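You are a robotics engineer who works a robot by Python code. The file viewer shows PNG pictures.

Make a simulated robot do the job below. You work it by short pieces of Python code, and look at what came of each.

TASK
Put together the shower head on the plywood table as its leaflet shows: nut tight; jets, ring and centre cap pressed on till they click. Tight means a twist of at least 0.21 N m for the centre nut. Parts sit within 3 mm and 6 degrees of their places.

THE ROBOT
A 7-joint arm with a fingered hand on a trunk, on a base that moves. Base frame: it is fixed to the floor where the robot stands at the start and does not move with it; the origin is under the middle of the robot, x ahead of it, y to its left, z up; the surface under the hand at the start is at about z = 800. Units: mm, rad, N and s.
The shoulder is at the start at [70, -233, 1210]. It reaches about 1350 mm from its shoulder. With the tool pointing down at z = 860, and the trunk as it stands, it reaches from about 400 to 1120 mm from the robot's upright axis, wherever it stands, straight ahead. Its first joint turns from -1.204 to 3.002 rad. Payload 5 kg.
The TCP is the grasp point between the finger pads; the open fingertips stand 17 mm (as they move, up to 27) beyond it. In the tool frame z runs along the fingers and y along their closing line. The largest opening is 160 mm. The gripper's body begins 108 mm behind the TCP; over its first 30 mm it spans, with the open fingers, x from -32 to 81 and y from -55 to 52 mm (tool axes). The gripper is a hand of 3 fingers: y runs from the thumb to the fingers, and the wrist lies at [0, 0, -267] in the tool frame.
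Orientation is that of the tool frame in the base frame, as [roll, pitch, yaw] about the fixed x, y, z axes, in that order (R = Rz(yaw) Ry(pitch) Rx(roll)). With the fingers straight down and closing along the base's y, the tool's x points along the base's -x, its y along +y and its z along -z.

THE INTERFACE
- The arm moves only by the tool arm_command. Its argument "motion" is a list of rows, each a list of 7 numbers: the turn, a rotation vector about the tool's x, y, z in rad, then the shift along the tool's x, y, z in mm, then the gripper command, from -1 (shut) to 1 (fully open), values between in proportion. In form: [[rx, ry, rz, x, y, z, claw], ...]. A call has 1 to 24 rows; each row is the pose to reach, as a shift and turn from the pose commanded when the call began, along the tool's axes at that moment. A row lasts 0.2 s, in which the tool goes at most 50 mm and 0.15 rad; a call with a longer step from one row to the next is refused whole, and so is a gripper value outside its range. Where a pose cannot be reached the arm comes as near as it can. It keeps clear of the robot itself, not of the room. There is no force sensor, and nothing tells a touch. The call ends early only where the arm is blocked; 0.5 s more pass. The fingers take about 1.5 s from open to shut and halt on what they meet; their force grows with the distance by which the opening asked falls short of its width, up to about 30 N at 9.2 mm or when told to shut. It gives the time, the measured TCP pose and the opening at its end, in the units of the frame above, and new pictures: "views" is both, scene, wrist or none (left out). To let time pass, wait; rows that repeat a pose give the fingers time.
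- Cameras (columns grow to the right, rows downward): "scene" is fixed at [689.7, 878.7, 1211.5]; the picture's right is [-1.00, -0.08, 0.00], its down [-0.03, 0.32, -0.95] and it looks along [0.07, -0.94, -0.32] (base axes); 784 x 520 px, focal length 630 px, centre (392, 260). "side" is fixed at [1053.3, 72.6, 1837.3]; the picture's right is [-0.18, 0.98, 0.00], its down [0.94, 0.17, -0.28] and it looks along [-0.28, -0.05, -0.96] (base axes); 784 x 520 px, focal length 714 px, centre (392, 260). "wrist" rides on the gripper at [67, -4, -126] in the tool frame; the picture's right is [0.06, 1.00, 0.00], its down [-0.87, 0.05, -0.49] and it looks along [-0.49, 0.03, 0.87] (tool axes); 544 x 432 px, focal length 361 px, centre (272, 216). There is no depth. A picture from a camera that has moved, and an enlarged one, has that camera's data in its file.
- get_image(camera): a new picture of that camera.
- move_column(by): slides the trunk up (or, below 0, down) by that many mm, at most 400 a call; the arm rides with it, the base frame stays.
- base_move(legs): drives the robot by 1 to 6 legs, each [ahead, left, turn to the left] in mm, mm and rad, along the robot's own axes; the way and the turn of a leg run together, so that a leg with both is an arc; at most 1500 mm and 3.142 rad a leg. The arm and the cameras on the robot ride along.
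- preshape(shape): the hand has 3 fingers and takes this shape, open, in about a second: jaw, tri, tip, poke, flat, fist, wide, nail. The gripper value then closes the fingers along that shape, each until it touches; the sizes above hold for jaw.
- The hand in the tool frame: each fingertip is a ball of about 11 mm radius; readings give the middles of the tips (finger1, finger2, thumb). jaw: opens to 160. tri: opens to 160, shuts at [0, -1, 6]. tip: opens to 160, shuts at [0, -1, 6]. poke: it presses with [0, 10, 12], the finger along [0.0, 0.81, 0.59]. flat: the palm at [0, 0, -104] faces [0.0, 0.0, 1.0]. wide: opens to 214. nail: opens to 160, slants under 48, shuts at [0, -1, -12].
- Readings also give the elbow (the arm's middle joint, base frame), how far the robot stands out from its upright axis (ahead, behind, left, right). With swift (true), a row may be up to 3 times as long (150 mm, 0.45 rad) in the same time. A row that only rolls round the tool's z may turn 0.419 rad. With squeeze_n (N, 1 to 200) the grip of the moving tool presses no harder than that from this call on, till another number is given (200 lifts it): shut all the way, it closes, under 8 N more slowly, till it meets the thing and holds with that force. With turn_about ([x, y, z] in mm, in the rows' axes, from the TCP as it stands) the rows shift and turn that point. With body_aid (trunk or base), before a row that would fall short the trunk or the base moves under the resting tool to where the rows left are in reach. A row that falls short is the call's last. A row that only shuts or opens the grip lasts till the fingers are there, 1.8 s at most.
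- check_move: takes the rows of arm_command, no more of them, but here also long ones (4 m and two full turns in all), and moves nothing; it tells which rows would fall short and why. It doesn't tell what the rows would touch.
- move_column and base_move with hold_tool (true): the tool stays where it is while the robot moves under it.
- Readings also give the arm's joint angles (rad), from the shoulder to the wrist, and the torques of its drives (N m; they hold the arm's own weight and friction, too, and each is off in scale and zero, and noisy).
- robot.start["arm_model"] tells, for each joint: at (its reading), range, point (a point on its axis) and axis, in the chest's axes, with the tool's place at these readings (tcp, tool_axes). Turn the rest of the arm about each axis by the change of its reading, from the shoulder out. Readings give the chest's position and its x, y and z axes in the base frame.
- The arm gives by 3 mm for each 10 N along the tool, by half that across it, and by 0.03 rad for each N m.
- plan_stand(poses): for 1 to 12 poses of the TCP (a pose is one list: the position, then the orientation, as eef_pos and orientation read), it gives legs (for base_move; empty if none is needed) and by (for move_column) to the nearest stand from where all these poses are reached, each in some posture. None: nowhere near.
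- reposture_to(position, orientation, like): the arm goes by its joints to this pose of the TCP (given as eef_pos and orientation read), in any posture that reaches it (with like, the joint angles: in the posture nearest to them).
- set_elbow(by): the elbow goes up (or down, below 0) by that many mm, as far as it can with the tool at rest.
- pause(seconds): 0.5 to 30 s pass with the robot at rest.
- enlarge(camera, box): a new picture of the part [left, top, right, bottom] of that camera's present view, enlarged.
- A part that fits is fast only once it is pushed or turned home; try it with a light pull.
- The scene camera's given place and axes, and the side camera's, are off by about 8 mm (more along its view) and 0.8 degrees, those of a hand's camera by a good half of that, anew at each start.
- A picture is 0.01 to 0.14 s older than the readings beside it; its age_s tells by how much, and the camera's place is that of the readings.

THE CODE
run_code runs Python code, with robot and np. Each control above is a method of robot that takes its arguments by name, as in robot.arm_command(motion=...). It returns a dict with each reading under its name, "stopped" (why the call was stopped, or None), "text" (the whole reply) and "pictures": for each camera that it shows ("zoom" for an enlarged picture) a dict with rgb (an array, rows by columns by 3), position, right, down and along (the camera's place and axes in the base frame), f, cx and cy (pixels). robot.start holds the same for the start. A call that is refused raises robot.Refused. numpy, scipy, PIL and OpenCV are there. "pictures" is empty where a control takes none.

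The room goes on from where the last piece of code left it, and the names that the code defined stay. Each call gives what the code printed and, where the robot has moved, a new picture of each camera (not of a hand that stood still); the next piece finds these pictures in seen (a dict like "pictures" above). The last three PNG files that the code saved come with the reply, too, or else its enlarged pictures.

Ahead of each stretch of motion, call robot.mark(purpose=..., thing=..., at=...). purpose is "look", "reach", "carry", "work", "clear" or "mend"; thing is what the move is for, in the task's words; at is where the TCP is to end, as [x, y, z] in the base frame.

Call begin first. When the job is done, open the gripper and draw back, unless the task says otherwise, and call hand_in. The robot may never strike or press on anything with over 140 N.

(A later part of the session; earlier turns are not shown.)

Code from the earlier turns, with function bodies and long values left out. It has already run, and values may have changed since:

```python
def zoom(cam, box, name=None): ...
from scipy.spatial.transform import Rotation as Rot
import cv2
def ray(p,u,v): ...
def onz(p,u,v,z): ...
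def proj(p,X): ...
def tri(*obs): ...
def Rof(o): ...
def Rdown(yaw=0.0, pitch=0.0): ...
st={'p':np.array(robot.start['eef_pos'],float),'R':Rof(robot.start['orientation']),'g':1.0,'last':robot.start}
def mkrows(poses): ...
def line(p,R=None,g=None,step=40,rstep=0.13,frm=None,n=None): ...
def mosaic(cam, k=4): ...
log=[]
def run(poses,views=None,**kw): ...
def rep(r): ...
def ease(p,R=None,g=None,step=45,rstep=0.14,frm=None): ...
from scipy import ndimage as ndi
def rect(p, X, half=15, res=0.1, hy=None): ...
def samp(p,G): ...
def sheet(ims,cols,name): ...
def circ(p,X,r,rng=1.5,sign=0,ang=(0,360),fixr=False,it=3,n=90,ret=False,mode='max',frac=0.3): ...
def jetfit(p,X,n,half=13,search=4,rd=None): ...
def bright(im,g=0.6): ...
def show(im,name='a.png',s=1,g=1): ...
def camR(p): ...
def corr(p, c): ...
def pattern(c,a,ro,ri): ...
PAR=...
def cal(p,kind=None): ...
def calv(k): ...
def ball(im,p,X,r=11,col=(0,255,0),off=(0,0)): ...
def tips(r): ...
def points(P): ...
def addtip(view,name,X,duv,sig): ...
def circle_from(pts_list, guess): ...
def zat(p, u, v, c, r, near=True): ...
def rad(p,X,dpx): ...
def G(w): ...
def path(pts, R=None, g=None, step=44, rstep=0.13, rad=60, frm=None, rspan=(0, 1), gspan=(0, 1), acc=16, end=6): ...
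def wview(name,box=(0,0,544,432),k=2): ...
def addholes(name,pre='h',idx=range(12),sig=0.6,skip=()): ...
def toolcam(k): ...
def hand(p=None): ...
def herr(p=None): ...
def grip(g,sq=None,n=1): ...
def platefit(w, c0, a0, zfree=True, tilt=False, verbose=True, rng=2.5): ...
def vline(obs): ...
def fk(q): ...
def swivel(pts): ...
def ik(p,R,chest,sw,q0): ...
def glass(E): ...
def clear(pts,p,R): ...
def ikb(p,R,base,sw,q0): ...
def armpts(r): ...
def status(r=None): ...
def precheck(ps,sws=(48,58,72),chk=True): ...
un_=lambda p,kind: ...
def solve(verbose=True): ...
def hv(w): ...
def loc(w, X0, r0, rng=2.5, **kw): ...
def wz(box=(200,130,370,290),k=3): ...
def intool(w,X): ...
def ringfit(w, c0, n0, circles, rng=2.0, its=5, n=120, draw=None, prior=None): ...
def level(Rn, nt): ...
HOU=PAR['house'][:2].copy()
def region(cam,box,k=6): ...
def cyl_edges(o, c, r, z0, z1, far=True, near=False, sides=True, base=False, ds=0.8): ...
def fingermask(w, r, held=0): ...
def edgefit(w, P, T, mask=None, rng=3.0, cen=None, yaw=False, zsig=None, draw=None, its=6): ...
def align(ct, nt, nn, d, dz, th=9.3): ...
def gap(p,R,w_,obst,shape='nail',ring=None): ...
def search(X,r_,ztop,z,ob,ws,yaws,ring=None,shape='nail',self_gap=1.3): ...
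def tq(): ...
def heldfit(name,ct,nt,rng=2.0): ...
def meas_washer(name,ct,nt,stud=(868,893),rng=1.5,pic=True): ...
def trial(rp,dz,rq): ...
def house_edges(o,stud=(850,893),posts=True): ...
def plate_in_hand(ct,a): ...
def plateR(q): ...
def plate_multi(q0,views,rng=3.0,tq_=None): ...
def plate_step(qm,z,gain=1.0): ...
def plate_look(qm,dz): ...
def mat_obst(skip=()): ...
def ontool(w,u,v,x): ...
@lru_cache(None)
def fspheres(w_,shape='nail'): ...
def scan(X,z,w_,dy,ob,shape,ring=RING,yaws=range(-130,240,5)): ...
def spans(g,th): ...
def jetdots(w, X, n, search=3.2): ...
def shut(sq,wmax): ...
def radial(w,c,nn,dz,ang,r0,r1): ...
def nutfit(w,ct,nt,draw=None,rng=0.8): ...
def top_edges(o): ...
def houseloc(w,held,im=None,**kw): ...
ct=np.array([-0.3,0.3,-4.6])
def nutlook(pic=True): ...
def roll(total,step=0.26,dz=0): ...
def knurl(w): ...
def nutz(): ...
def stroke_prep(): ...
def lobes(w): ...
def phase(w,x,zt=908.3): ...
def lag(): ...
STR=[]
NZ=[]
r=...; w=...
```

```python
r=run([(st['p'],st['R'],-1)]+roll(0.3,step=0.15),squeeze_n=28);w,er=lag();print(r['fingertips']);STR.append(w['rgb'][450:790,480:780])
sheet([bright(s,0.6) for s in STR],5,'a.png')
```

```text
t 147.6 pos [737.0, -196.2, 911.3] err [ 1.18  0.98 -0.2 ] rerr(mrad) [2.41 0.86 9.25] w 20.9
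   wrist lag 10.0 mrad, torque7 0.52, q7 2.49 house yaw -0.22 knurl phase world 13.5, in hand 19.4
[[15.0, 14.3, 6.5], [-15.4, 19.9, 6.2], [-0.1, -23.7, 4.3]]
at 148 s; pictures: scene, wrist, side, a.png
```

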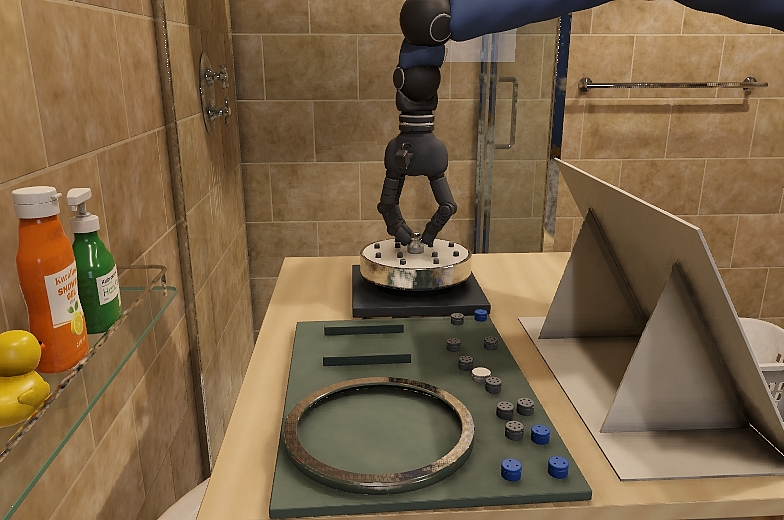

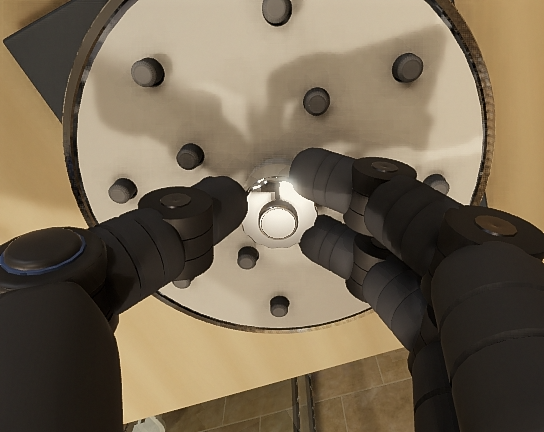

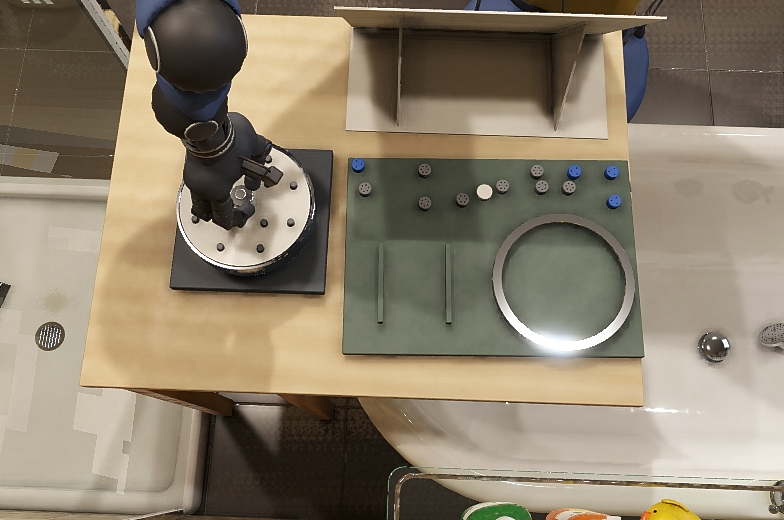

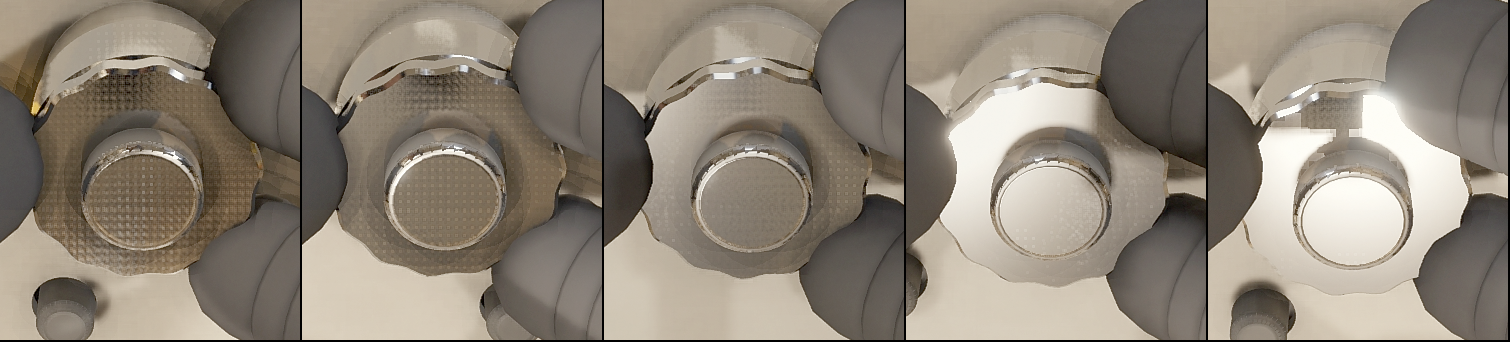

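```python
r0=robot.get_image(camera='side');print(r0.keys(),r0['text'])
for l in log[-26:]:
    r_=l[3];print(r_['clock'],r_['joint angles'][4:],r_['joint torques'],r_['fingertips'][0][1],r_['fingertips'][1][1],r_['fingertips'][2][1],r_['grip_width'])
t7=np.array([l[3]['joint torques'][6] for l in log[:-26]]);print(t7.mean(),t7.std(),len(t7))
```

```text
dict_keys(['stopped', 'text', 'taken', 'pictures']) taken
102.5 [-1.108, 0.463, -2.786] [42.16, -8.76, 17.18, -7.27, -0.05, 1.12, 0.41] 18.3 19.3 -23.7 22.9
103.3 [-1.105, 0.457, -2.784] [39.11, -10.5, 14.39, -4.57, -0.05, 1.71, 0.38] 18.3 19.3 -23.7 23.3
106.5 [-1.311, 0.33, 0.267] [39.77, -10.93, 21.99, -3.21, 1.3, 1.32, 0.56] 17.2 17.7 -25.6 23.6
110.9 [-1.325, 0.325, 2.902] [41.81, -8.65, 19.44, -5.19, -0.76, 0.95, 0.39] 18.8 19.2 -24.5 23.3
112.0 [-1.325, 0.325, 2.899] [42.77, -9.75, 19.19, -5.5, 0.34, 0.68, 0.49] 31.3 30.7 -33.7 42.1
115.7 [-0.929, 0.541, -2.627] [43.17, -10.46, 14.6, -8.41, 0.17, 0.93, 0.5] 31.3 30.7 -31.5 42.1
117.2 [-0.929, 0.541, -2.621] [42.71, -10.34, 16.21, -7.35, 0.34, 0.84, 0.56] 19.9 18.6 -25.2 23.7
121.8 [-1.325, 0.312, 2.887] [44.89, -10.23, 25.9, -5.03, 1.11, 1.29, 0.51] 18.8 18.4 -24.6 21.5
123.1 [-1.326, 0.316, 2.88] [44.56, -8.52, 20.61, -5.29, 0.23, 0.58, 0.36] 29.8 32.4 -33.1 41.5
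126.8 [-0.922, 0.546, -2.644] [43.29, -10.65, 13.6, -9.16, 0.0, 0.78, 0.44] 31.6 30.9 -33.1 40.7
128.1 [-0.922, 0.546, -2.641] [43.35, -9.73, 12.8, -9.48, 0.11, 0.36, 0.25] 20.7 20.4 -23.0 21.7
130.3 [-1.297, 0.335, -0.606] [42.43, -6.76, 17.56, -4.1, -1.76, 1.67, 0.56] 20.5 19.0 -24.7 21.2
131.5 [-1.286, 0.339, 0.201] [42.55, -9.92, 20.33, -3.5, -0.88, 2.23, 0.29] 20.5 19.0 -23.2 21.2
132.6 [-1.319, 0.318, 0.986] [42.8, -10.04, 21.57, -3.64, -0.02, 1.94, 0.5] 20.5 19.0 -23.2 21.2
133.8 [-1.299, 0.339, 1.796] [44.94, -10.76, 24.15, -5.72, 1.0, 1.05, 0.68] 20.5 19.0 -23.2 21.2
135.1 [-1.328, 0.312, 2.581] [45.52, -8.9, 23.36, -6.05, 1.08, 0.34, 0.55] 20.5 20.5 -23.2 20.9
136.2 [-1.328, 0.312, 2.576] [42.22, -8.47, 19.75, -3.86, 0.26, 0.68, 0.49] 31.6 31.5 -33.2 39.5
138.7 [-0.923, 0.541, -0.641] [43.37, -10.44, 14.73, -8.94, 0.2, 0.58, 0.55] 31.6 31.5 -32.4 39.5
140.0 [-0.923, 0.541, -0.637] [42.81, -10.5, 13.52, -10.16, 0.6, 0.42, 0.67] 19.2 18.8 -27.2 23.0
141.2 [-1.194, 0.403, -0.169] [43.95, -9.88, 20.13, -7.81, 0.73, 0.66, 0.58] 17.1 16.3 -26.1 21.4
142.3 [-1.264, 0.356, 0.405] [43.39, -7.94, 18.34, -6.02, -0.24, 0.64, 0.52] 17.1 17.4 -26.1 21.5
143.4 [-1.274, 0.347, 0.997] [43.14, -9.03, 16.89, -6.75, -0.49, 0.5, 0.49] 17.1 17.4 -24.5 21.3
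144.4 [-1.279, 0.344, 1.595] [43.26, -7.13, 18.83, -5.33, -0.72, 0.96, 0.45] 17.1 17.4 -24.5 21.4
145.3 [-1.265, 0.351, 1.899] [43.35, -8.72, 17.65, -5.52, -1.37, 0.98, 0.55] 17.1 19.1 -24.5 21.4
146.3 [-1.299, 0.337, 2.182] [43.76, -6.13, 16.95, -7.14, -1.31, -0.05, 0.63] 15.4 19.1 -23.7 20.6
147.6 [-1.285, 0.347, 2.489] [42.65, -2.15, 14.43, -5.89, -2.49, -0.34, 0.52] 14.3 19.9 -23.7 20.9
0.4602127659574468 0.10513394418554388 47
at 148 s; pictures: none, as the robot has not moved
```

```python
r=run([(st['p'],st['R'],G(41))]);r=run(roll(-2.2,step=0.40));r=shut(200,24.5);print(r['fingertips'])
STR=[];w,er=lag();STR.append(w['rgb'][450:790,480:780])
r=run(roll(0.75,step=0.15));w,er=lag();print(r['fingertips'],r['joint torques']);STR.append(w['rgb'][450:790,480:780])
sheet([bright(s,0.6) for s in STR],5,'a.png')
```

```text
t 149.1 pos [736.0, -199.0, 912.1] err [ 0.18 -1.82  0.6 ] rerr(mrad) [ 3.03 -0.42  2.25] w 42.5
t 151.0 pos [736.7, -197.9, 912.4] err [ 0.88 -0.72  0.9 ] rerr(mrad) [ 0.86 -0.78  1.43] w 42.4
t 152.5 pos [736.4, -197.9, 912.2] err [ 0.58 -0.72  0.7 ] rerr(mrad) [ 0.86 -0.79 -0.57] w 25.1
t 153.4 pos [736.4, -198.3, 912.1] err [ 0.58 -1.12  0.6 ] rerr(mrad) [ 4.11  2.29 -1.57] w 23.2
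[[15.7, 17.0, 6.1], [-14.9, 17.3, 5.8], [-0.2, -25.1, 3.5]]
   wrist lag -0.8 mrad, torque7 0.36, q7 0.40 house yaw -0.11 knurl phase world 13.8, in hand 22.7
t 155.0 pos [730.4, -195.9, 914.3] err [-5.42  1.28  2.8 ] rerr(mrad) [-3.73  5.14 10.26] w 21.3
   wrist lag 13.5 mrad, torque7 0.69, q7 1.05 house yaw -0.43 knurl phase world 11.8, in hand 11.6
[[15.4, 11.5, 3.4], [-14.6, 19.8, 7.5], [0.4, -24.4, 4.7]] [43.3, -8.34, 18.33, -11.67, 2.54, -2.81, 0.69]
at 155 s; pictures: scene, wrist, side, a.png
```

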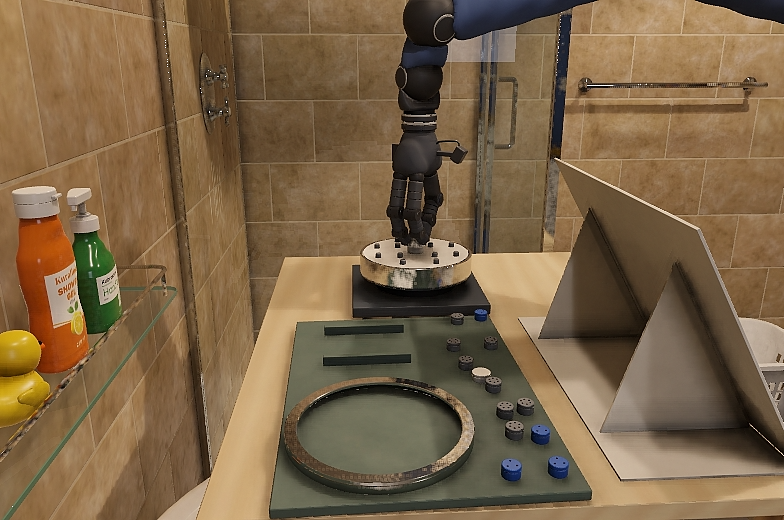

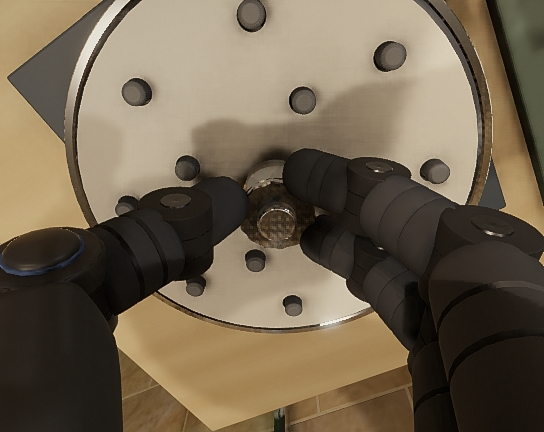

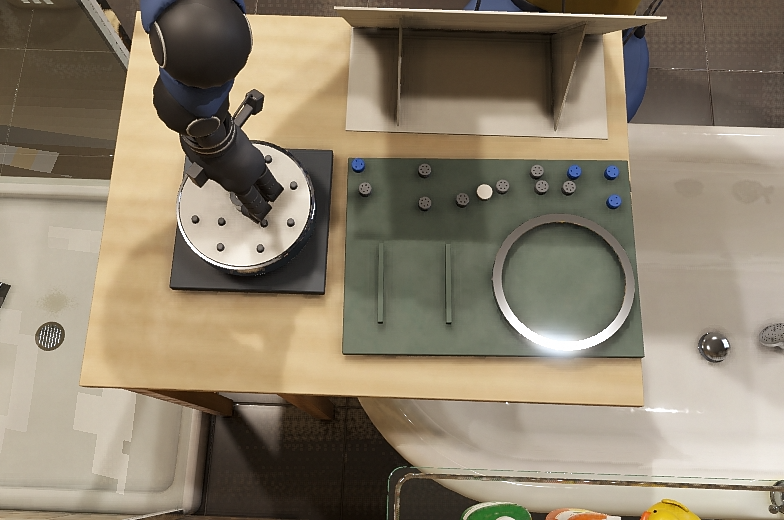

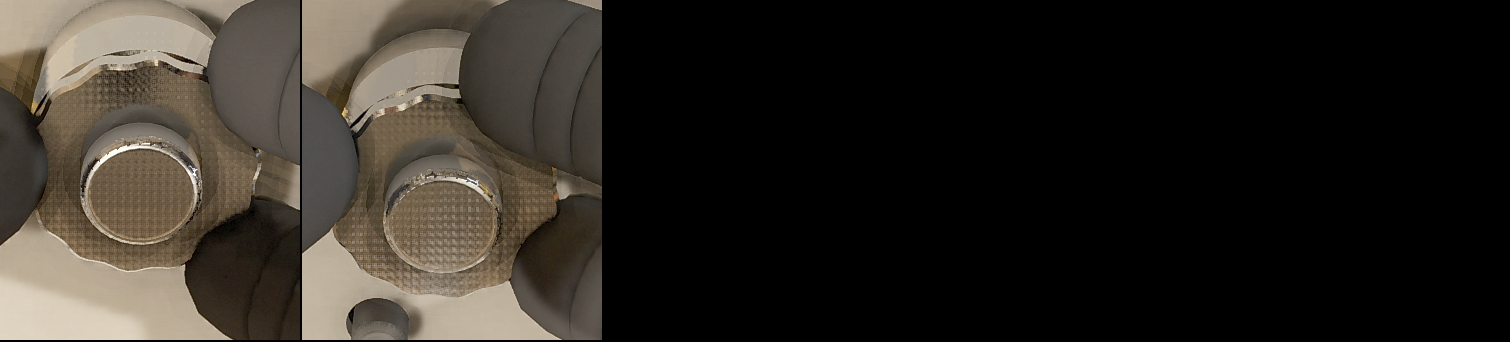

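```python
T=[tq()]
for k in range(8):
    r=robot.pause(seconds=0.5);st['last']=r;T.append(tq())
T=np.array(T);print(T[:,4:].T,T[:,6].mean()-0.46,r['fingertips'],r['joint angles'])
w,er=lag()
```

```text
[[ 2.54  2.56  2.84  2.8   2.71  2.65  2.56  2.56  2.59]
 [-2.81 -2.77 -2.77 -2.88 -3.01 -2.85 -2.78 -2.81 -2.83]
 [ 0.69  0.63  0.67  0.65  0.64  0.64  0.71  0.73  0.69]] 0.21222222222222203 [[14.5, 11.4, 4.7], [-15.5, 19.4, 5.8], [0.4, -24.4, 4.7]] [1.979, 0.564, -2.162, 1.457, -1.25, 0.377, 1.058]
   wrist lag 8.6 mrad, torque7 0.69, q7 1.06 house yaw -0.23 knurl phase world 12.0, in hand 12.0
at 159 s; pictures: scene, wrist, side, 986_zoom.png, 987_zoom.png, 988_zoom.png
```

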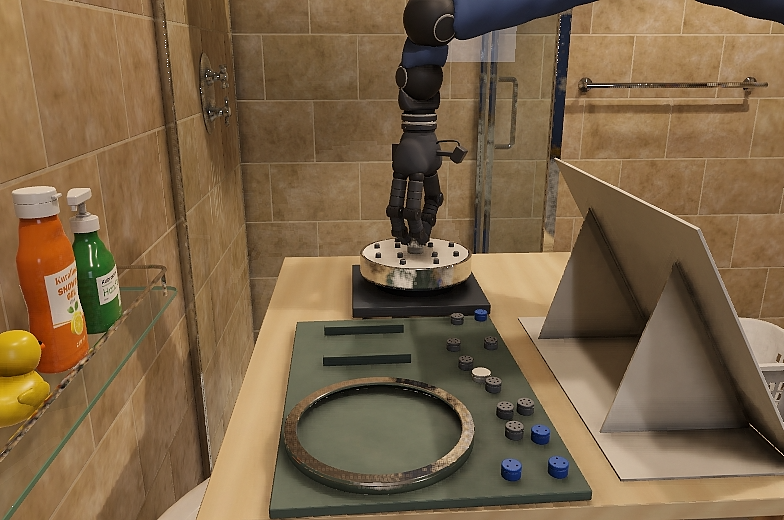

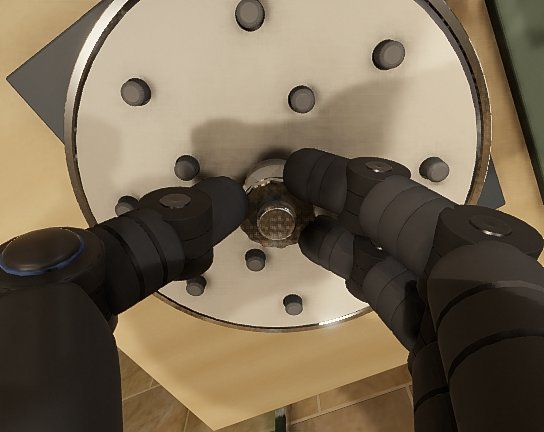

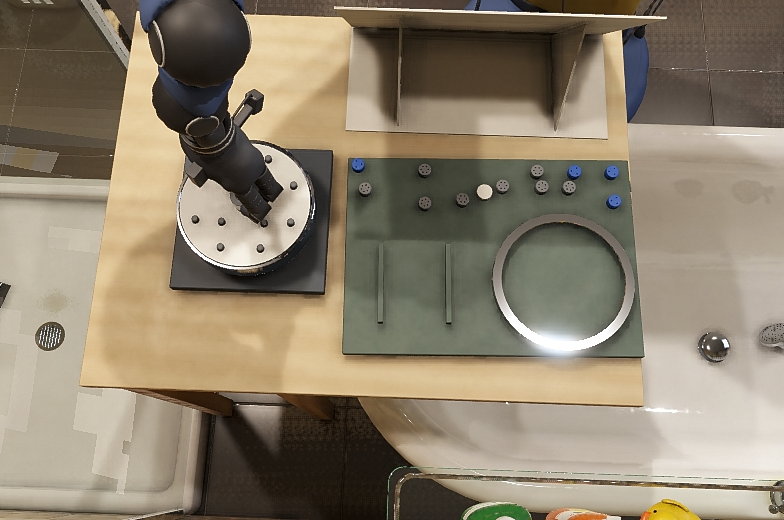

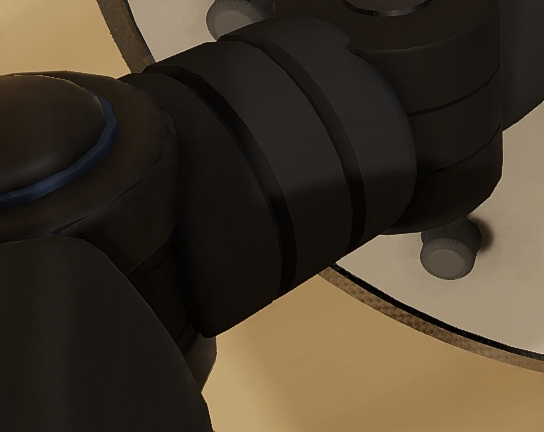

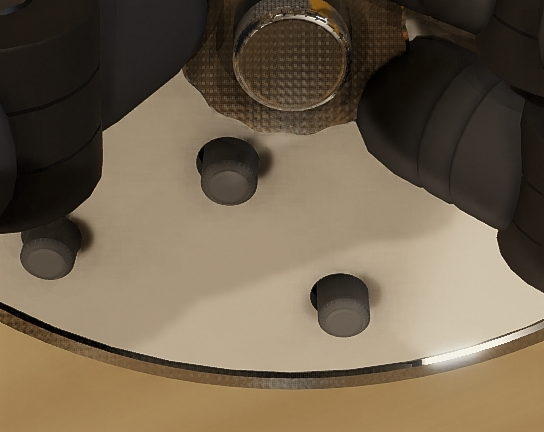

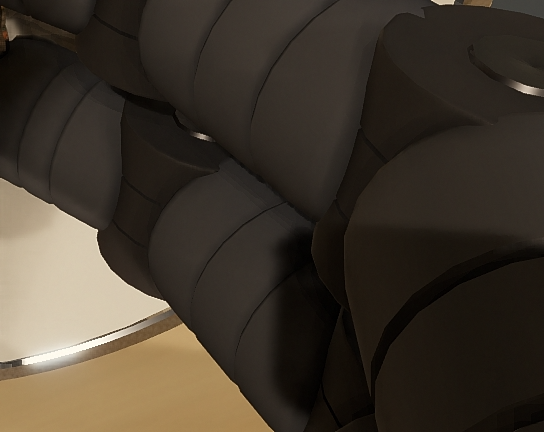

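```python
r=run([(st['p'],st['R'],G(41))]);tq0=tq();w,er=lag()
def truehand(held=None,k=3):
    w=cal(region('wrist',(70,0,470,330),k));mk=fingermask(w,st['last'],held or (ct+[0,0,12],21))
    x,e,n_=edgefit(w,*top_edges(w['position']),mask=mk,cen=PAR['house'][:3],yaw=True)
    return hv(w)[0]-x[:3],w,x
def force(t0,r=None):
    # outer force on the hand (base frame) from the change of the joint torques
    r=r or st['last'];q=np.array(r['joint angles']);Rc=np.array(r['chest axes']).T
    J=np.stack([Rc@(fk(q+1e-4*e)[1]-fk(q)[1])/1e-4/1000 for e in np.eye(7)],1)
    wt=1/np.array([0.7,0.7,0.7,0.7,0.2,0.2,0.1])
    return -np.linalg.lstsq(J.T*wt[:,None],(np.array(r['joint torques'])-t0)*wt,rcond=None)[0]
h0=truehand()[0]
r=run([(st['p'],st['R'],-1)]*3,squeeze_n=200);h1=truehand()[0];print(r['fingertips'],h1-h0,force(tq0))
r=run(line(st['p']+[0,0,-7],n=3));h2,w,x=truehand();print(r['fingertips'],h2-h0,h2-st['p'],force(tq0))
show(w['rgb'][400:840,430:830],'a.png',2,0.6)
```

```text
t 160.4 pos [735.1, -198.2, 912.9] err [-0.72 -1.02  1.4 ] rerr(mrad) [-1.23 -3.85  1.25] w 43.1
   wrist lag 2.2 mrad, torque7 0.22, q7 1.06 house yaw -0.14 knurl phase world 12.5, in hand 12.9
t 162.1 pos [734.8, -198.1, 912.4] err [-1.02 -0.92  0.9 ] rerr(mrad) [ 0.57 -4.73  1.25] w 21.8
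[[15.3, 15.5, 5.7], [-15.2, 19.4, 6.3], [0.1, -24.6, 4.4]] [-0.3   0.09 -0.55] [-2.75  1.62 -1.  ]
t 163.0 pos [735.6, -197.0, 910.6] err [-0.22  0.18  6.1 ] rerr(mrad) [ 0.13 -5.63  1.25] w 22.4
[[13.9, 16.0, 4.9], [-15.2, 17.9, 5.4], [0.1, -24.6, 4.4]] [-0.26  0.2  -1.87] [-1.09 -0.88  5.32] [-2.39  2.    9.47]
at 163 s; pictures: scene, wrist, side, a.png
```

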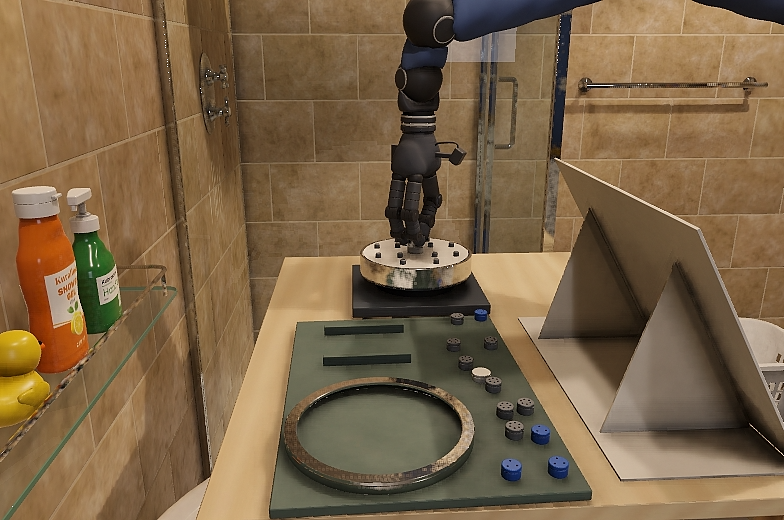

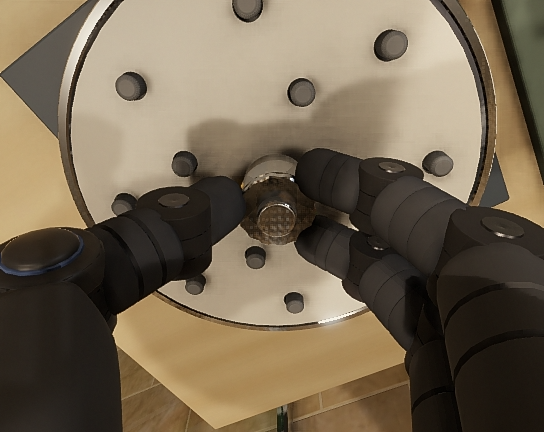

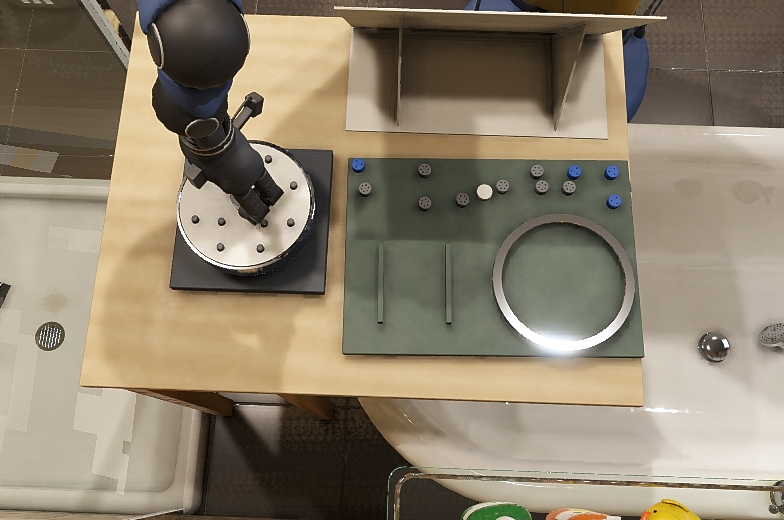

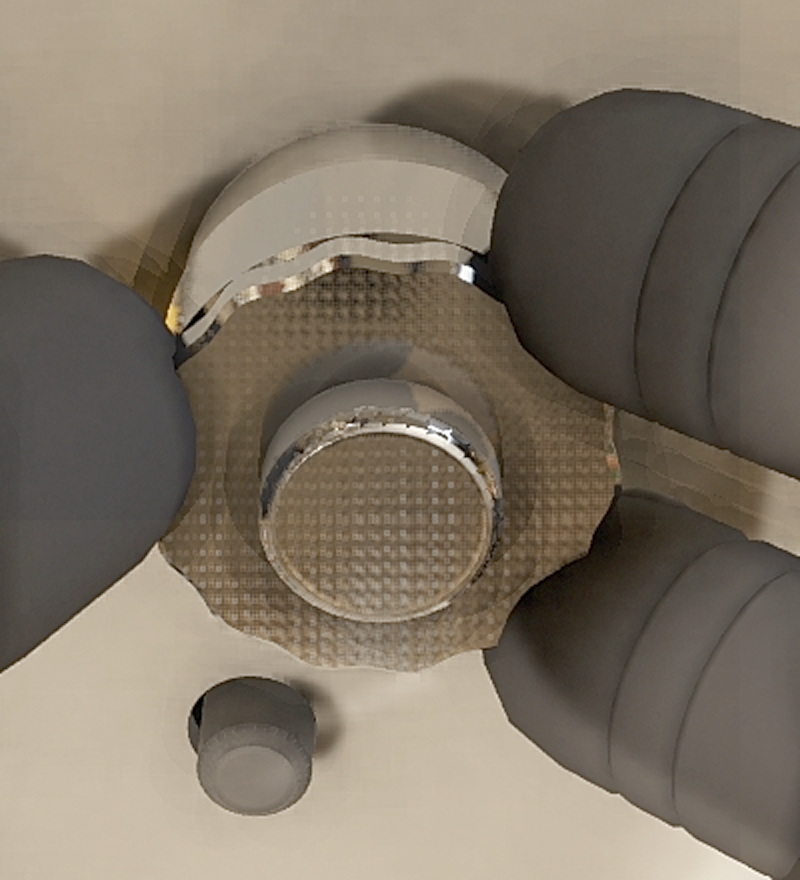

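```python
STR=[]
r=run(roll(0.55,step=0.15));w,er=lag();print(r['fingertips'],r['joint torques'][4:],force(tq0));STR.append(w['rgb'][450:790,480:780])
for k in range(3):
    r=run([(st['p'],st['R']@Rot.from_rotvec([0,0,0.13]).as_matrix(),-1)]);w,er=lag();print(r['fingertips'],r['joint torques'][4:],force(tq0));STR.append(w['rgb'][450:790,480:780])
sheet([bright(s,0.6) for s in STR],5,'a.png')
```

```text
t 164.4 pos [734.7, -194.4, 908.3] err [-1.12  2.78  3.8 ] rerr(mrad) [ 8.3  -3.71  7.23] w 22.7
   wrist lag 9.9 mrad, torque7 0.55, q7 1.59 house yaw -0.04 knurl phase world 10.5, in hand 16.2
[[15.2, 9.8, 2.8], [-15.7, 19.6, 5.8], [0.1, -24.6, 4.4]] [1.23, -3.51, 0.55] [-11.02  11.92   5.83]
t 165.0 pos [733.7, -192.1, 907.6] err [-2.12  5.08  3.1 ] rerr(mrad) [-1.23 -6.76 11.26] w 22.3
   wrist lag 13.7 mrad, torque7 0.50, q7 1.72 house yaw -0.21 knurl phase world 10.5, in hand 23.5
[[14.4, 8.6, 3.0], [-15.7, 19.6, 5.8], [0.3, -23.2, 4.3]] [0.61, -3.86, 0.5] [-10.36  14.07   4.08]
t 165.6 pos [735.2, -191.2, 907.6] err [-0.62  5.98  3.1 ] rerr(mrad) [ 8.05 -5.37 17.23] w 21.6
   wrist lag 17.7 mrad, torque7 0.68, q7 1.85 house yaw -0.08 knurl phase world 11.5, in hand 5.9
[[14.9, 6.7, 3.2], [-15.6, 20.7, 6.4], [0.3, -23.2, 4.3]] [0.26, -3.74, 0.68] [-9.29 14.68  3.47]
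t 166.4 pos [734.3, -190.0, 905.7] err [-1.52  7.18  1.2 ] rerr(mrad) [ 1.06 -0.22  9.25] w 21.3
   wrist lag 11.7 mrad, torque7 0.61, q7 1.98 house yaw -0.28 knurl phase world 10.0, in hand 12.3
[[15.2, 3.4, 1.4], [-15.0, 20.9, 6.7], [0.3, -23.2, 4.3]] [-1.08, -4.03, 0.61] [-7.01 17.99  4.28]
at 166 s; pictures: scene, wrist, side, a.png
```

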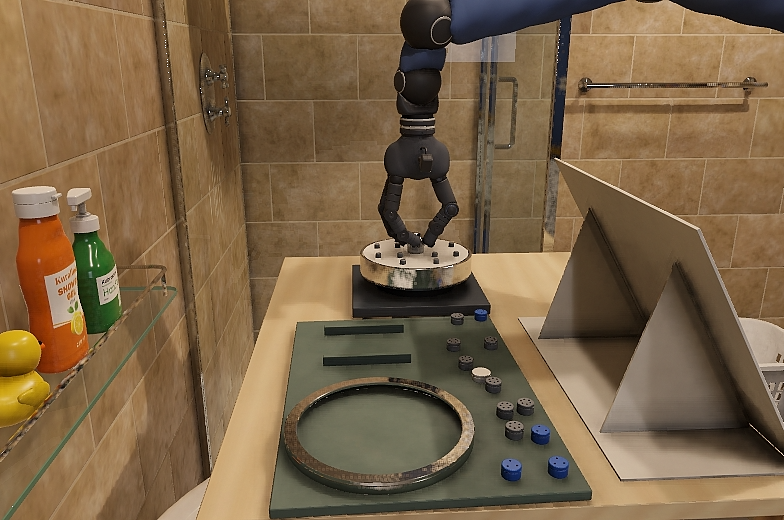

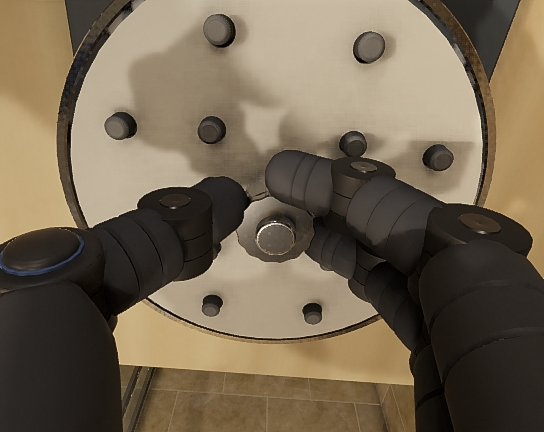

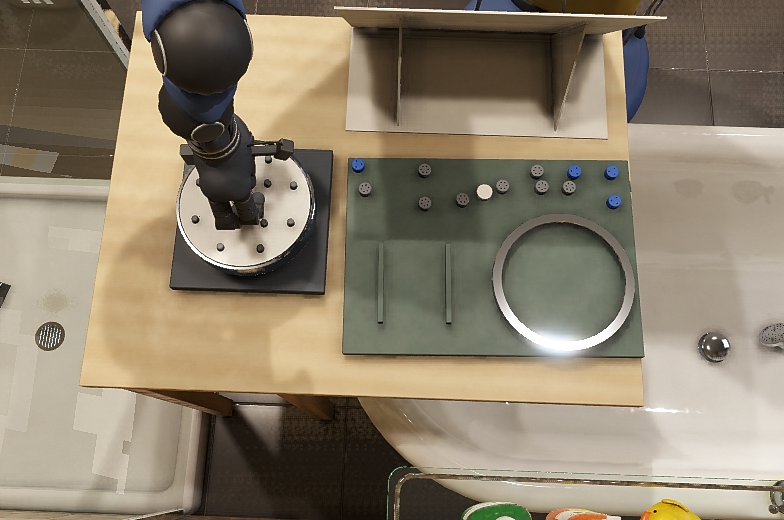

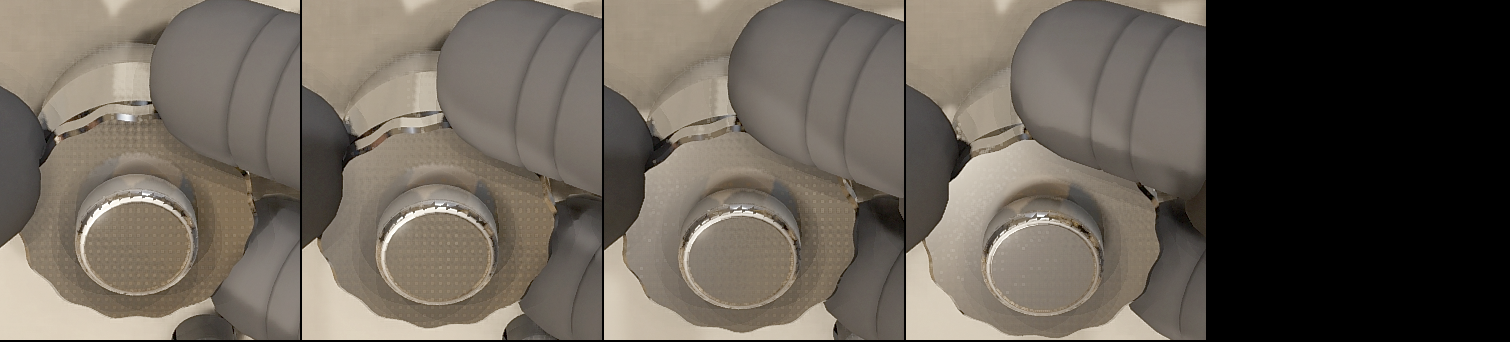

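```python
for l in log[-24:]:
    p,Rc_,g,r_=l;pts,t,Rt=fk(r_['joint angles']);Rc=np.array(r_['chest axes']).T
    pf=Rc@t+r_['chest position'];Rf=Rc@Rt
    U,_,Vt=np.linalg.svd(Rf);Rf=U@Vt
    print(r_['clock'],'fk-cmd',pf-p,'read-cmd',np.array(r_['eef_pos'])-p,'yaw fk %.1f read %.1f'%(Rot.from_matrix(Rf@Rc_.T).as_rotvec()[2]*1000,Rot.from_matrix(Rof(r_['orientation'])@Rc_.T).as_rotvec()[2]*1000),r_['joint angles'][6],r_['joint torques'][3:],g)
```

```text
133.8 fk-cmd [-3.98  1.63  5.1 ] read-cmd [-1.02 -1.72  0.9 ] yaw fk -5.7 read -4.8 1.796 [-5.72, 1.0, 1.05, 0.68] -1
135.1 fk-cmd [-4.59  0.34  5.58] read-cmd [-1.12 -1.02  0.8 ] yaw fk -1.7 read -0.8 2.581 [-6.05, 1.08, 0.34, 0.55] -1
136.2 fk-cmd [-3.86 -0.49  6.82] read-cmd [-0.62 -1.02  1.2 ] yaw fk 1.4 read 4.2 2.576 [-3.86, 0.26, 0.68, 0.49] -0.48750000000000004
138.7 fk-cmd [-3.04  2.52  6.94] read-cmd [-0.52 -2.62  1.  ] yaw fk 2.6 read 2.4 -0.641 [-8.94, 0.2, 0.58, 0.55] -0.48750000000000004
140.0 fk-cmd [-3.21  2.81  7.23] read-cmd [-0.92 -2.22  1.1 ] yaw fk -1.5 read -1.6 -0.637 [-10.16, 0.6, 0.42, 0.67] -1
141.2 fk-cmd [-3.5   2.93  5.57] read-cmd [-0.82 -0.02  1.2 ] yaw fk 1.9 read 1.4 -0.169 [-7.81, 0.73, 0.66, 0.58] -1
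142.3 fk-cmd [-3.2   2.13  5.92] read-cmd [-0.32 -0.22  1.1 ] yaw fk -0.6 read -0.6 0.405 [-6.02, -0.24, 0.64, 0.52] -1
143.4 fk-cmd [-3.6   1.86  6.05] read-cmd [ 1.08 -0.12 -0.7 ] yaw fk 2.3 read 1.3 0.997 [-6.75, -0.49, 0.5, 0.49] -1
144.4 fk-cmd [-3.57  1.95  6.38] read-cmd [ 1.08 -0.22 -0.7 ] yaw fk 4.4 read 5.3 1.595 [-5.33, -0.72, 0.96, 0.45] -1
145.3 fk-cmd [-3.19  1.49  6.04] read-cmd [-0.52 -0.92  1.2 ] yaw fk 6.1 read 7.2 1.899 [-5.52, -1.37, 0.98, 0.55] -1
146.3 fk-cmd [-3.27  2.6   5.16] read-cmd [0.98 1.18 0.1 ] yaw fk 8.7 read 10.2 2.182 [-7.14, -1.31, -0.05, 0.63] -1
147.6 fk-cmd [-4.63  4.34  5.93] read-cmd [ 1.18  0.98 -0.2 ] yaw fk 8.3 read 9.2 2.489 [-5.89, -2.49, -0.34, 0.52] -1
149.1 fk-cmd [-3.74  1.9   6.02] read-cmd [ 0.18 -1.82  0.6 ] yaw fk 2.9 read 2.2 2.489 [-4.93, 0.28, 0.65, 0.45] -0.48750000000000004
151.0 fk-cmd [-3.11  2.82  6.86] read-cmd [ 0.88 -0.72  0.9 ] yaw fk 0.2 read 1.4 0.396 [-6.97, 0.07, 0.7, 0.58] -0.48750000000000004
152.5 fk-cmd [-3.76  3.05  5.28] read-cmd [ 0.58 -0.72  0.7 ] yaw fk -1.7 read -0.6 0.398 [-7.97, 0.04, 0.24, 0.61] -1
153.4 fk-cmd [-3.01  4.03  5.83] read-cmd [ 0.58 -1.12  0.6 ] yaw fk -2.9 read -1.6 0.4 [-9.12, -0.51, 0.65, 0.36] -1
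155.0 fk-cmd [-9.92  1.77  6.77] read-cmd [-5.42  1.28  2.8 ] yaw fk 9.7 read 10.3 1.054 [-11.67, 2.54, -2.81, 0.69] -1
160.4 fk-cmd [-3.06  2.71  6.89] read-cmd [-0.72 -1.02  1.4 ] yaw fk -0.2 read 1.2 1.065 [-5.16, 0.22, 0.96, 0.22] -0.48750000000000004
162.1 fk-cmd [-3.8   3.4   6.43] read-cmd [-1.02 -0.92  0.9 ] yaw fk 0.6 read 1.3 1.066 [-6.53, 0.66, 0.12, 0.33] -1
163.0 fk-cmd [-5.72  2.26 12.33] read-cmd [-0.22  0.18  6.1 ] yaw fk -0.5 read 1.3 1.065 [-4.18, 0.7, 0.27, 0.52] -1.0
164.4 fk-cmd [-6.    6.07  9.78] read-cmd [-1.12  2.78  3.8 ] yaw fk 7.4 read 7.2 1.587 [-9.8, 1.23, -3.51, 0.55] -1.0
165.0 fk-cmd [-4.95  7.06 10.47] read-cmd [-2.12  5.08  3.1 ] yaw fk 10.1 read 11.3 1.717 [-10.9, 0.61, -3.86, 0.5] -1
165.6 fk-cmd [-4.97  7.96  8.81] read-cmd [-0.62  5.98  3.1 ] yaw fk 17.0 read 17.2 1.852 [-10.73, 0.26, -3.74, 0.68] -1
166.4 fk-cmd [-3.26  9.03  9.55] read-cmd [-1.52  7.18  1.2 ] yaw fk 9.6 read 9.2 1.983 [-12.31, -1.08, -4.03, 0.61] -1
at 166 s; pictures: none, as the robot has not moved
```

```python
q0=np.array(st['last']['joint angles'])
r=run([(st['p'],st['R'],G(41))]);print('release dq',(np.array(r['joint angles'])-q0)*1000,r['joint torques'][6])
r=run(roll(-0.9,step=0.40));tq0=tq();h0=truehand()[0];print('hand - stud',h0[:2]-HOU,h0[2])
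r=run([(st['p'],st['R'],-1)]*3,squeeze_n=200);w,er=lag();print(r['fingertips'])
PC,RC0=st['p'].copy(),st['R'].copy()
def tw(a,feed):
    R=RC0@Rot.from_rotvec([0,0,a]).as_matrix();return (PC+R@[-feed,0,0],R,-1)
def twlook():
    w,er=lag();h,w2,x=truehand();print('   nut in tool',(st['R'].T@(np.r_[HOU,h[2]]-h))[:2],st['last']['fingertips'],'force(tool)',st['R'].T@force(tq0));STR.append(w['rgb'][450:790,480:780])
STR=[]
r=run([tw(a,f) for a,f in ((0.06,1.5),(0.15,3.5),(0.25,5.5),(0.35,7))]);twlook()
sheet([bright(s,0.6) for s in STR],5,'a.png')
```

```text
t 167.9 pos [735.4, -198.1, 905.0] err [-0.42 -0.92  0.5 ] rerr(mrad) [-2.07  0.23  1.25] w 42.7
release dq [ 0.  0. -4. -6. -4.  0.  0.] 0.48
t 169.2 pos [734.4, -197.8, 906.2] err [-1.42 -0.62  1.7 ] rerr(mrad) [-0.93  1.64  0.25] w 42.6
hand - stud [0.66 0.22] 903.2452079314122
t 171.2 pos [733.9, -197.6, 905.8] err [-1.92 -0.42  1.3 ] rerr(mrad) [-2.21  3.47 -1.75] w 24.0
   wrist lag -1.2 mrad, torque7 0.54, q7 1.13 house yaw -0.13 knurl phase world 10.2, in hand 13.1
[[14.5, 17.4, 4.6], [-15.1, 17.7, 6.1], [-0.3, -24.6, 3.4]]
t 172.6 pos [738.5, -200.4, 904.4] err [-1.96  2.02 -0.1 ] rerr(mrad) [ 7.46 -0.83 11.23] w 22.9
   wrist lag 13.1 mrad, torque7 0.73, q7 1.44 house yaw -0.21 knurl phase world 9.5, in hand 5.9
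   nut in tool [ 4.46 -0.82] [[14.5, 18.7, 5.6], [-15.8, 12.5, 4.0], [-0.3, -24.6, 3.4]] force(tool) [10.1  -0.57  2.62]
at 173 s; pictures: scene, wrist, side, a.png
```

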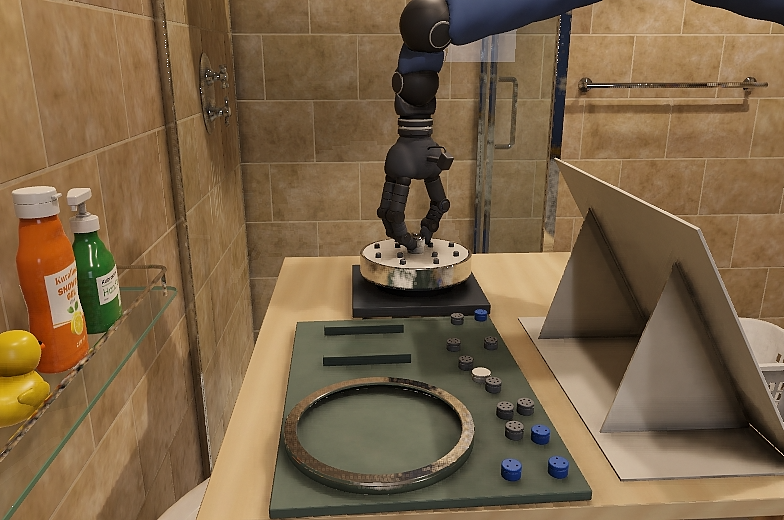

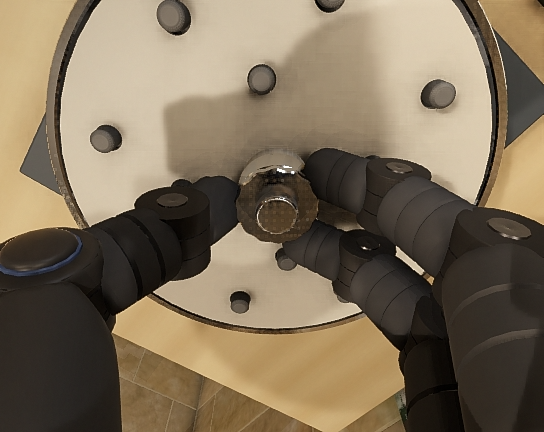

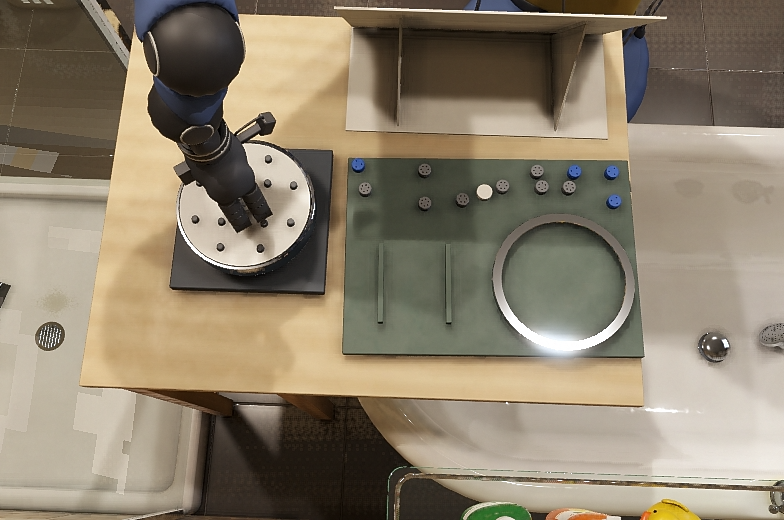

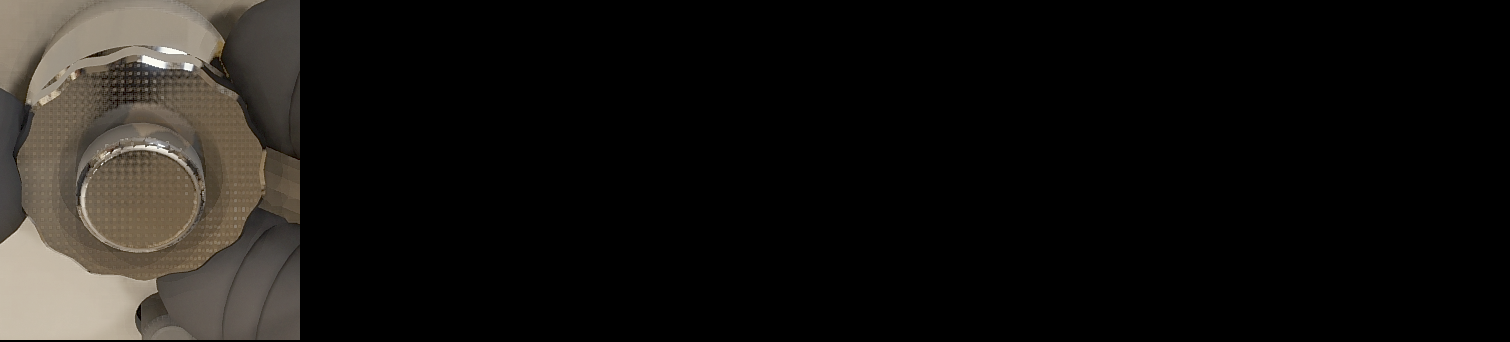

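```python
for a in (0.47,0.59,0.71):
    r=run([tw(a,7)]);twlook()
sheet([bright(s,0.6) for s in STR],5,'a.png')
```

```text
t 173.1 pos [740.5, -201.8, 905.9] err [0.7  1.14 1.4 ] rerr(mrad) [ 1.73 -0.73 12.25] w 22.7
   wrist lag 16.0 mrad, torque7 0.45, q7 1.55 house yaw -0.33 knurl phase world 10.0, in hand 13.2
   nut in tool [ 5.8  -0.95] [[14.5, 18.7, 5.6], [-15.6, 12.0, 3.5], [-0.3, -24.6, 3.4]] force(tool) [ 8.15 -1.47  0.28]
t 173.7 pos [739.9, -203.8, 904.5] err [ 0.82 -0.43 -0.  ] rerr(mrad) [ 2.98 -1.35  7.25] w 22.3
   wrist lag 9.1 mrad, torque7 0.50, q7 1.67 house yaw -0.04 knurl phase world 10.0, in hand 20.3
   nut in tool [ 7.26 -0.58] [[15.4, 20.8, 5.7], [-13.9, 9.6, 4.3], [0.2, -24.5, 3.4]] force(tool) [1.43 0.62 3.15]
t 174.4 pos [738.7, -205.7, 905.7] err [ 0.39 -1.98  1.2 ] rerr(mrad) [ 4.31 -0.04  8.24] w 21.3
   wrist lag 10.1 mrad, torque7 0.75, q7 1.78 house yaw -0.05 knurl phase world 10.0, in hand 1.4
   nut in tool [8.24 0.09] [[14.8, 21.7, 6.9], [-15.1, 7.6, 2.0], [0.6, -22.9, 4.3]] force(tool) [-5.44  0.23  1.7 ]
at 174 s; pictures: scene, wrist, side, a.png
```

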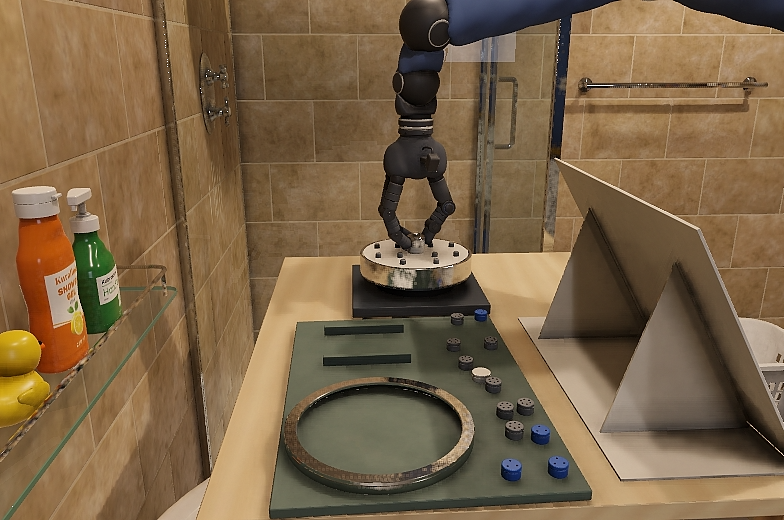

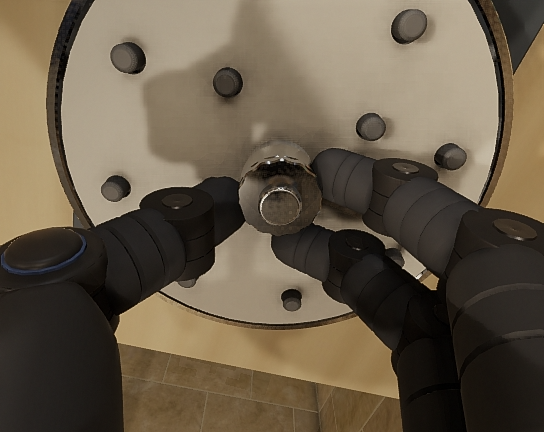

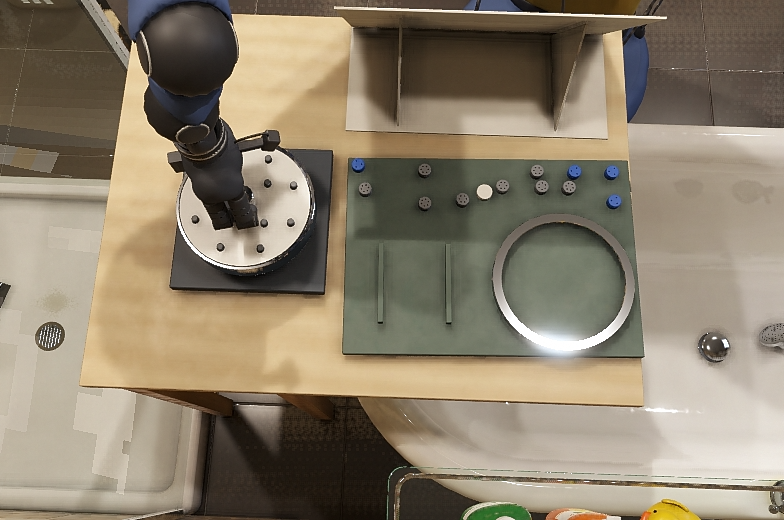

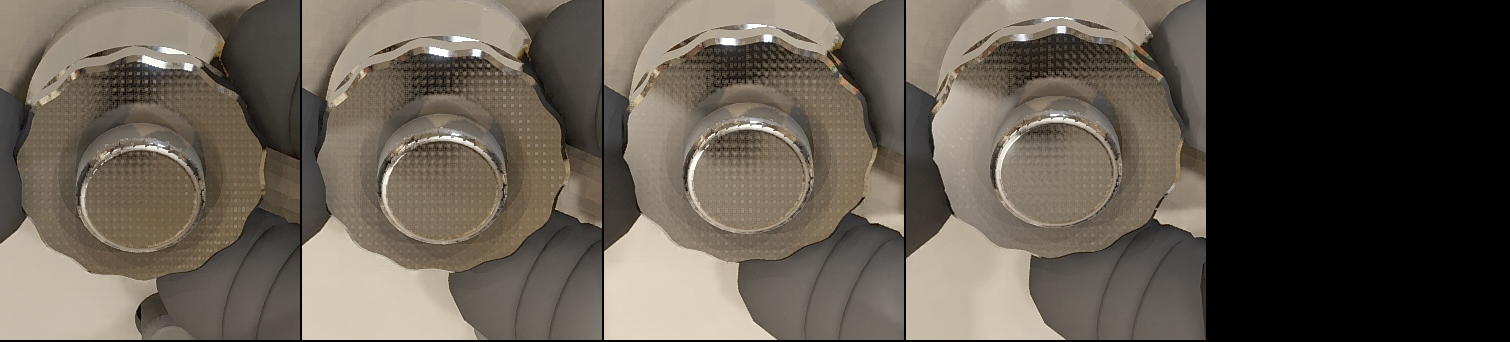

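```python
q0=np.array(st['last']['joint angles'])
r=run([(st['p'],st['R'],G(47))]);print('release dq',(np.array(r['joint angles'])-q0)*1000,r['joint torques'][6])
r=run([tw(a,f)[:2]+(G(47),) for a,f in ((0.58,3),(0.45,0))]);r=run(roll(-0.45,step=0.40));tq0=tq();h0=truehand()[0];print('hand - stud',h0[:2]-HOU,h0[2])
r=run([(st['p'],st['R'],-1)]*3,squeeze_n=200);PC,RC0=st['p'].copy(),st['R'].copy();STR=[];twlook()
r=run([tw(a,0) for a in (0.1,0.24,0.36)]);twlook()
sheet([bright(s,0.6) for s in STR],5,'a.png')
```

```text
t 175.8 pos [737.6, -203.1, 904.1] err [-0.71  0.62 -0.4 ] rerr(mrad) [2.59 1.63 3.25] w 47.5
release dq [ 0. -4.  0. -2. -4.  1.  7.] 0.52
t 176.7 pos [735.6, -196.3, 905.1] err [-0.22  0.88  0.6 ] rerr(mrad) [-2.92  2.33  2.25] w 47.6
t 177.8 pos [734.8, -197.1, 904.9] err [-1.02  0.08  0.4 ] rerr(mrad) [-5.47 -0.46  1.24] w 47.6
hand - stud [-0.47  0.97] 903.695717638793
t 179.9 pos [733.9, -197.5, 905.1] err [-1.92 -0.32  0.6 ] rerr(mrad) [ 0.05 -1.16  3.25] w 21.8
   wrist lag 4.4 mrad, torque7 0.50, q7 1.13 house yaw -0.23 knurl phase world 10.2, in hand 12.8
   nut in tool [-1.24  0.26] [[14.9, 16.1, 6.4], [-14.8, 19.0, 6.0], [0.3, -24.1, 3.6]] force(tool) [ 0.43 -1.63  3.18]
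t 180.9 pos [732.3, -196.1, 903.0] err [-3.52  1.08 -1.5 ] rerr(mrad) [ 5.65  4.17 10.25] w 21.4
   wrist lag 13.7 mrad, torque7 0.86, q7 1.46 house yaw -0.27 knurl phase world 9.0, in hand 6.0
   nut in tool [-2.76  0.58] [[14.9, 13.3, 4.7], [-15.0, 20.3, 6.2], [0.3, -24.1, 3.6]] force(tool) [10.11 -0.09  2.28]
at 181 s; pictures: scene, wrist, side, a.png
```

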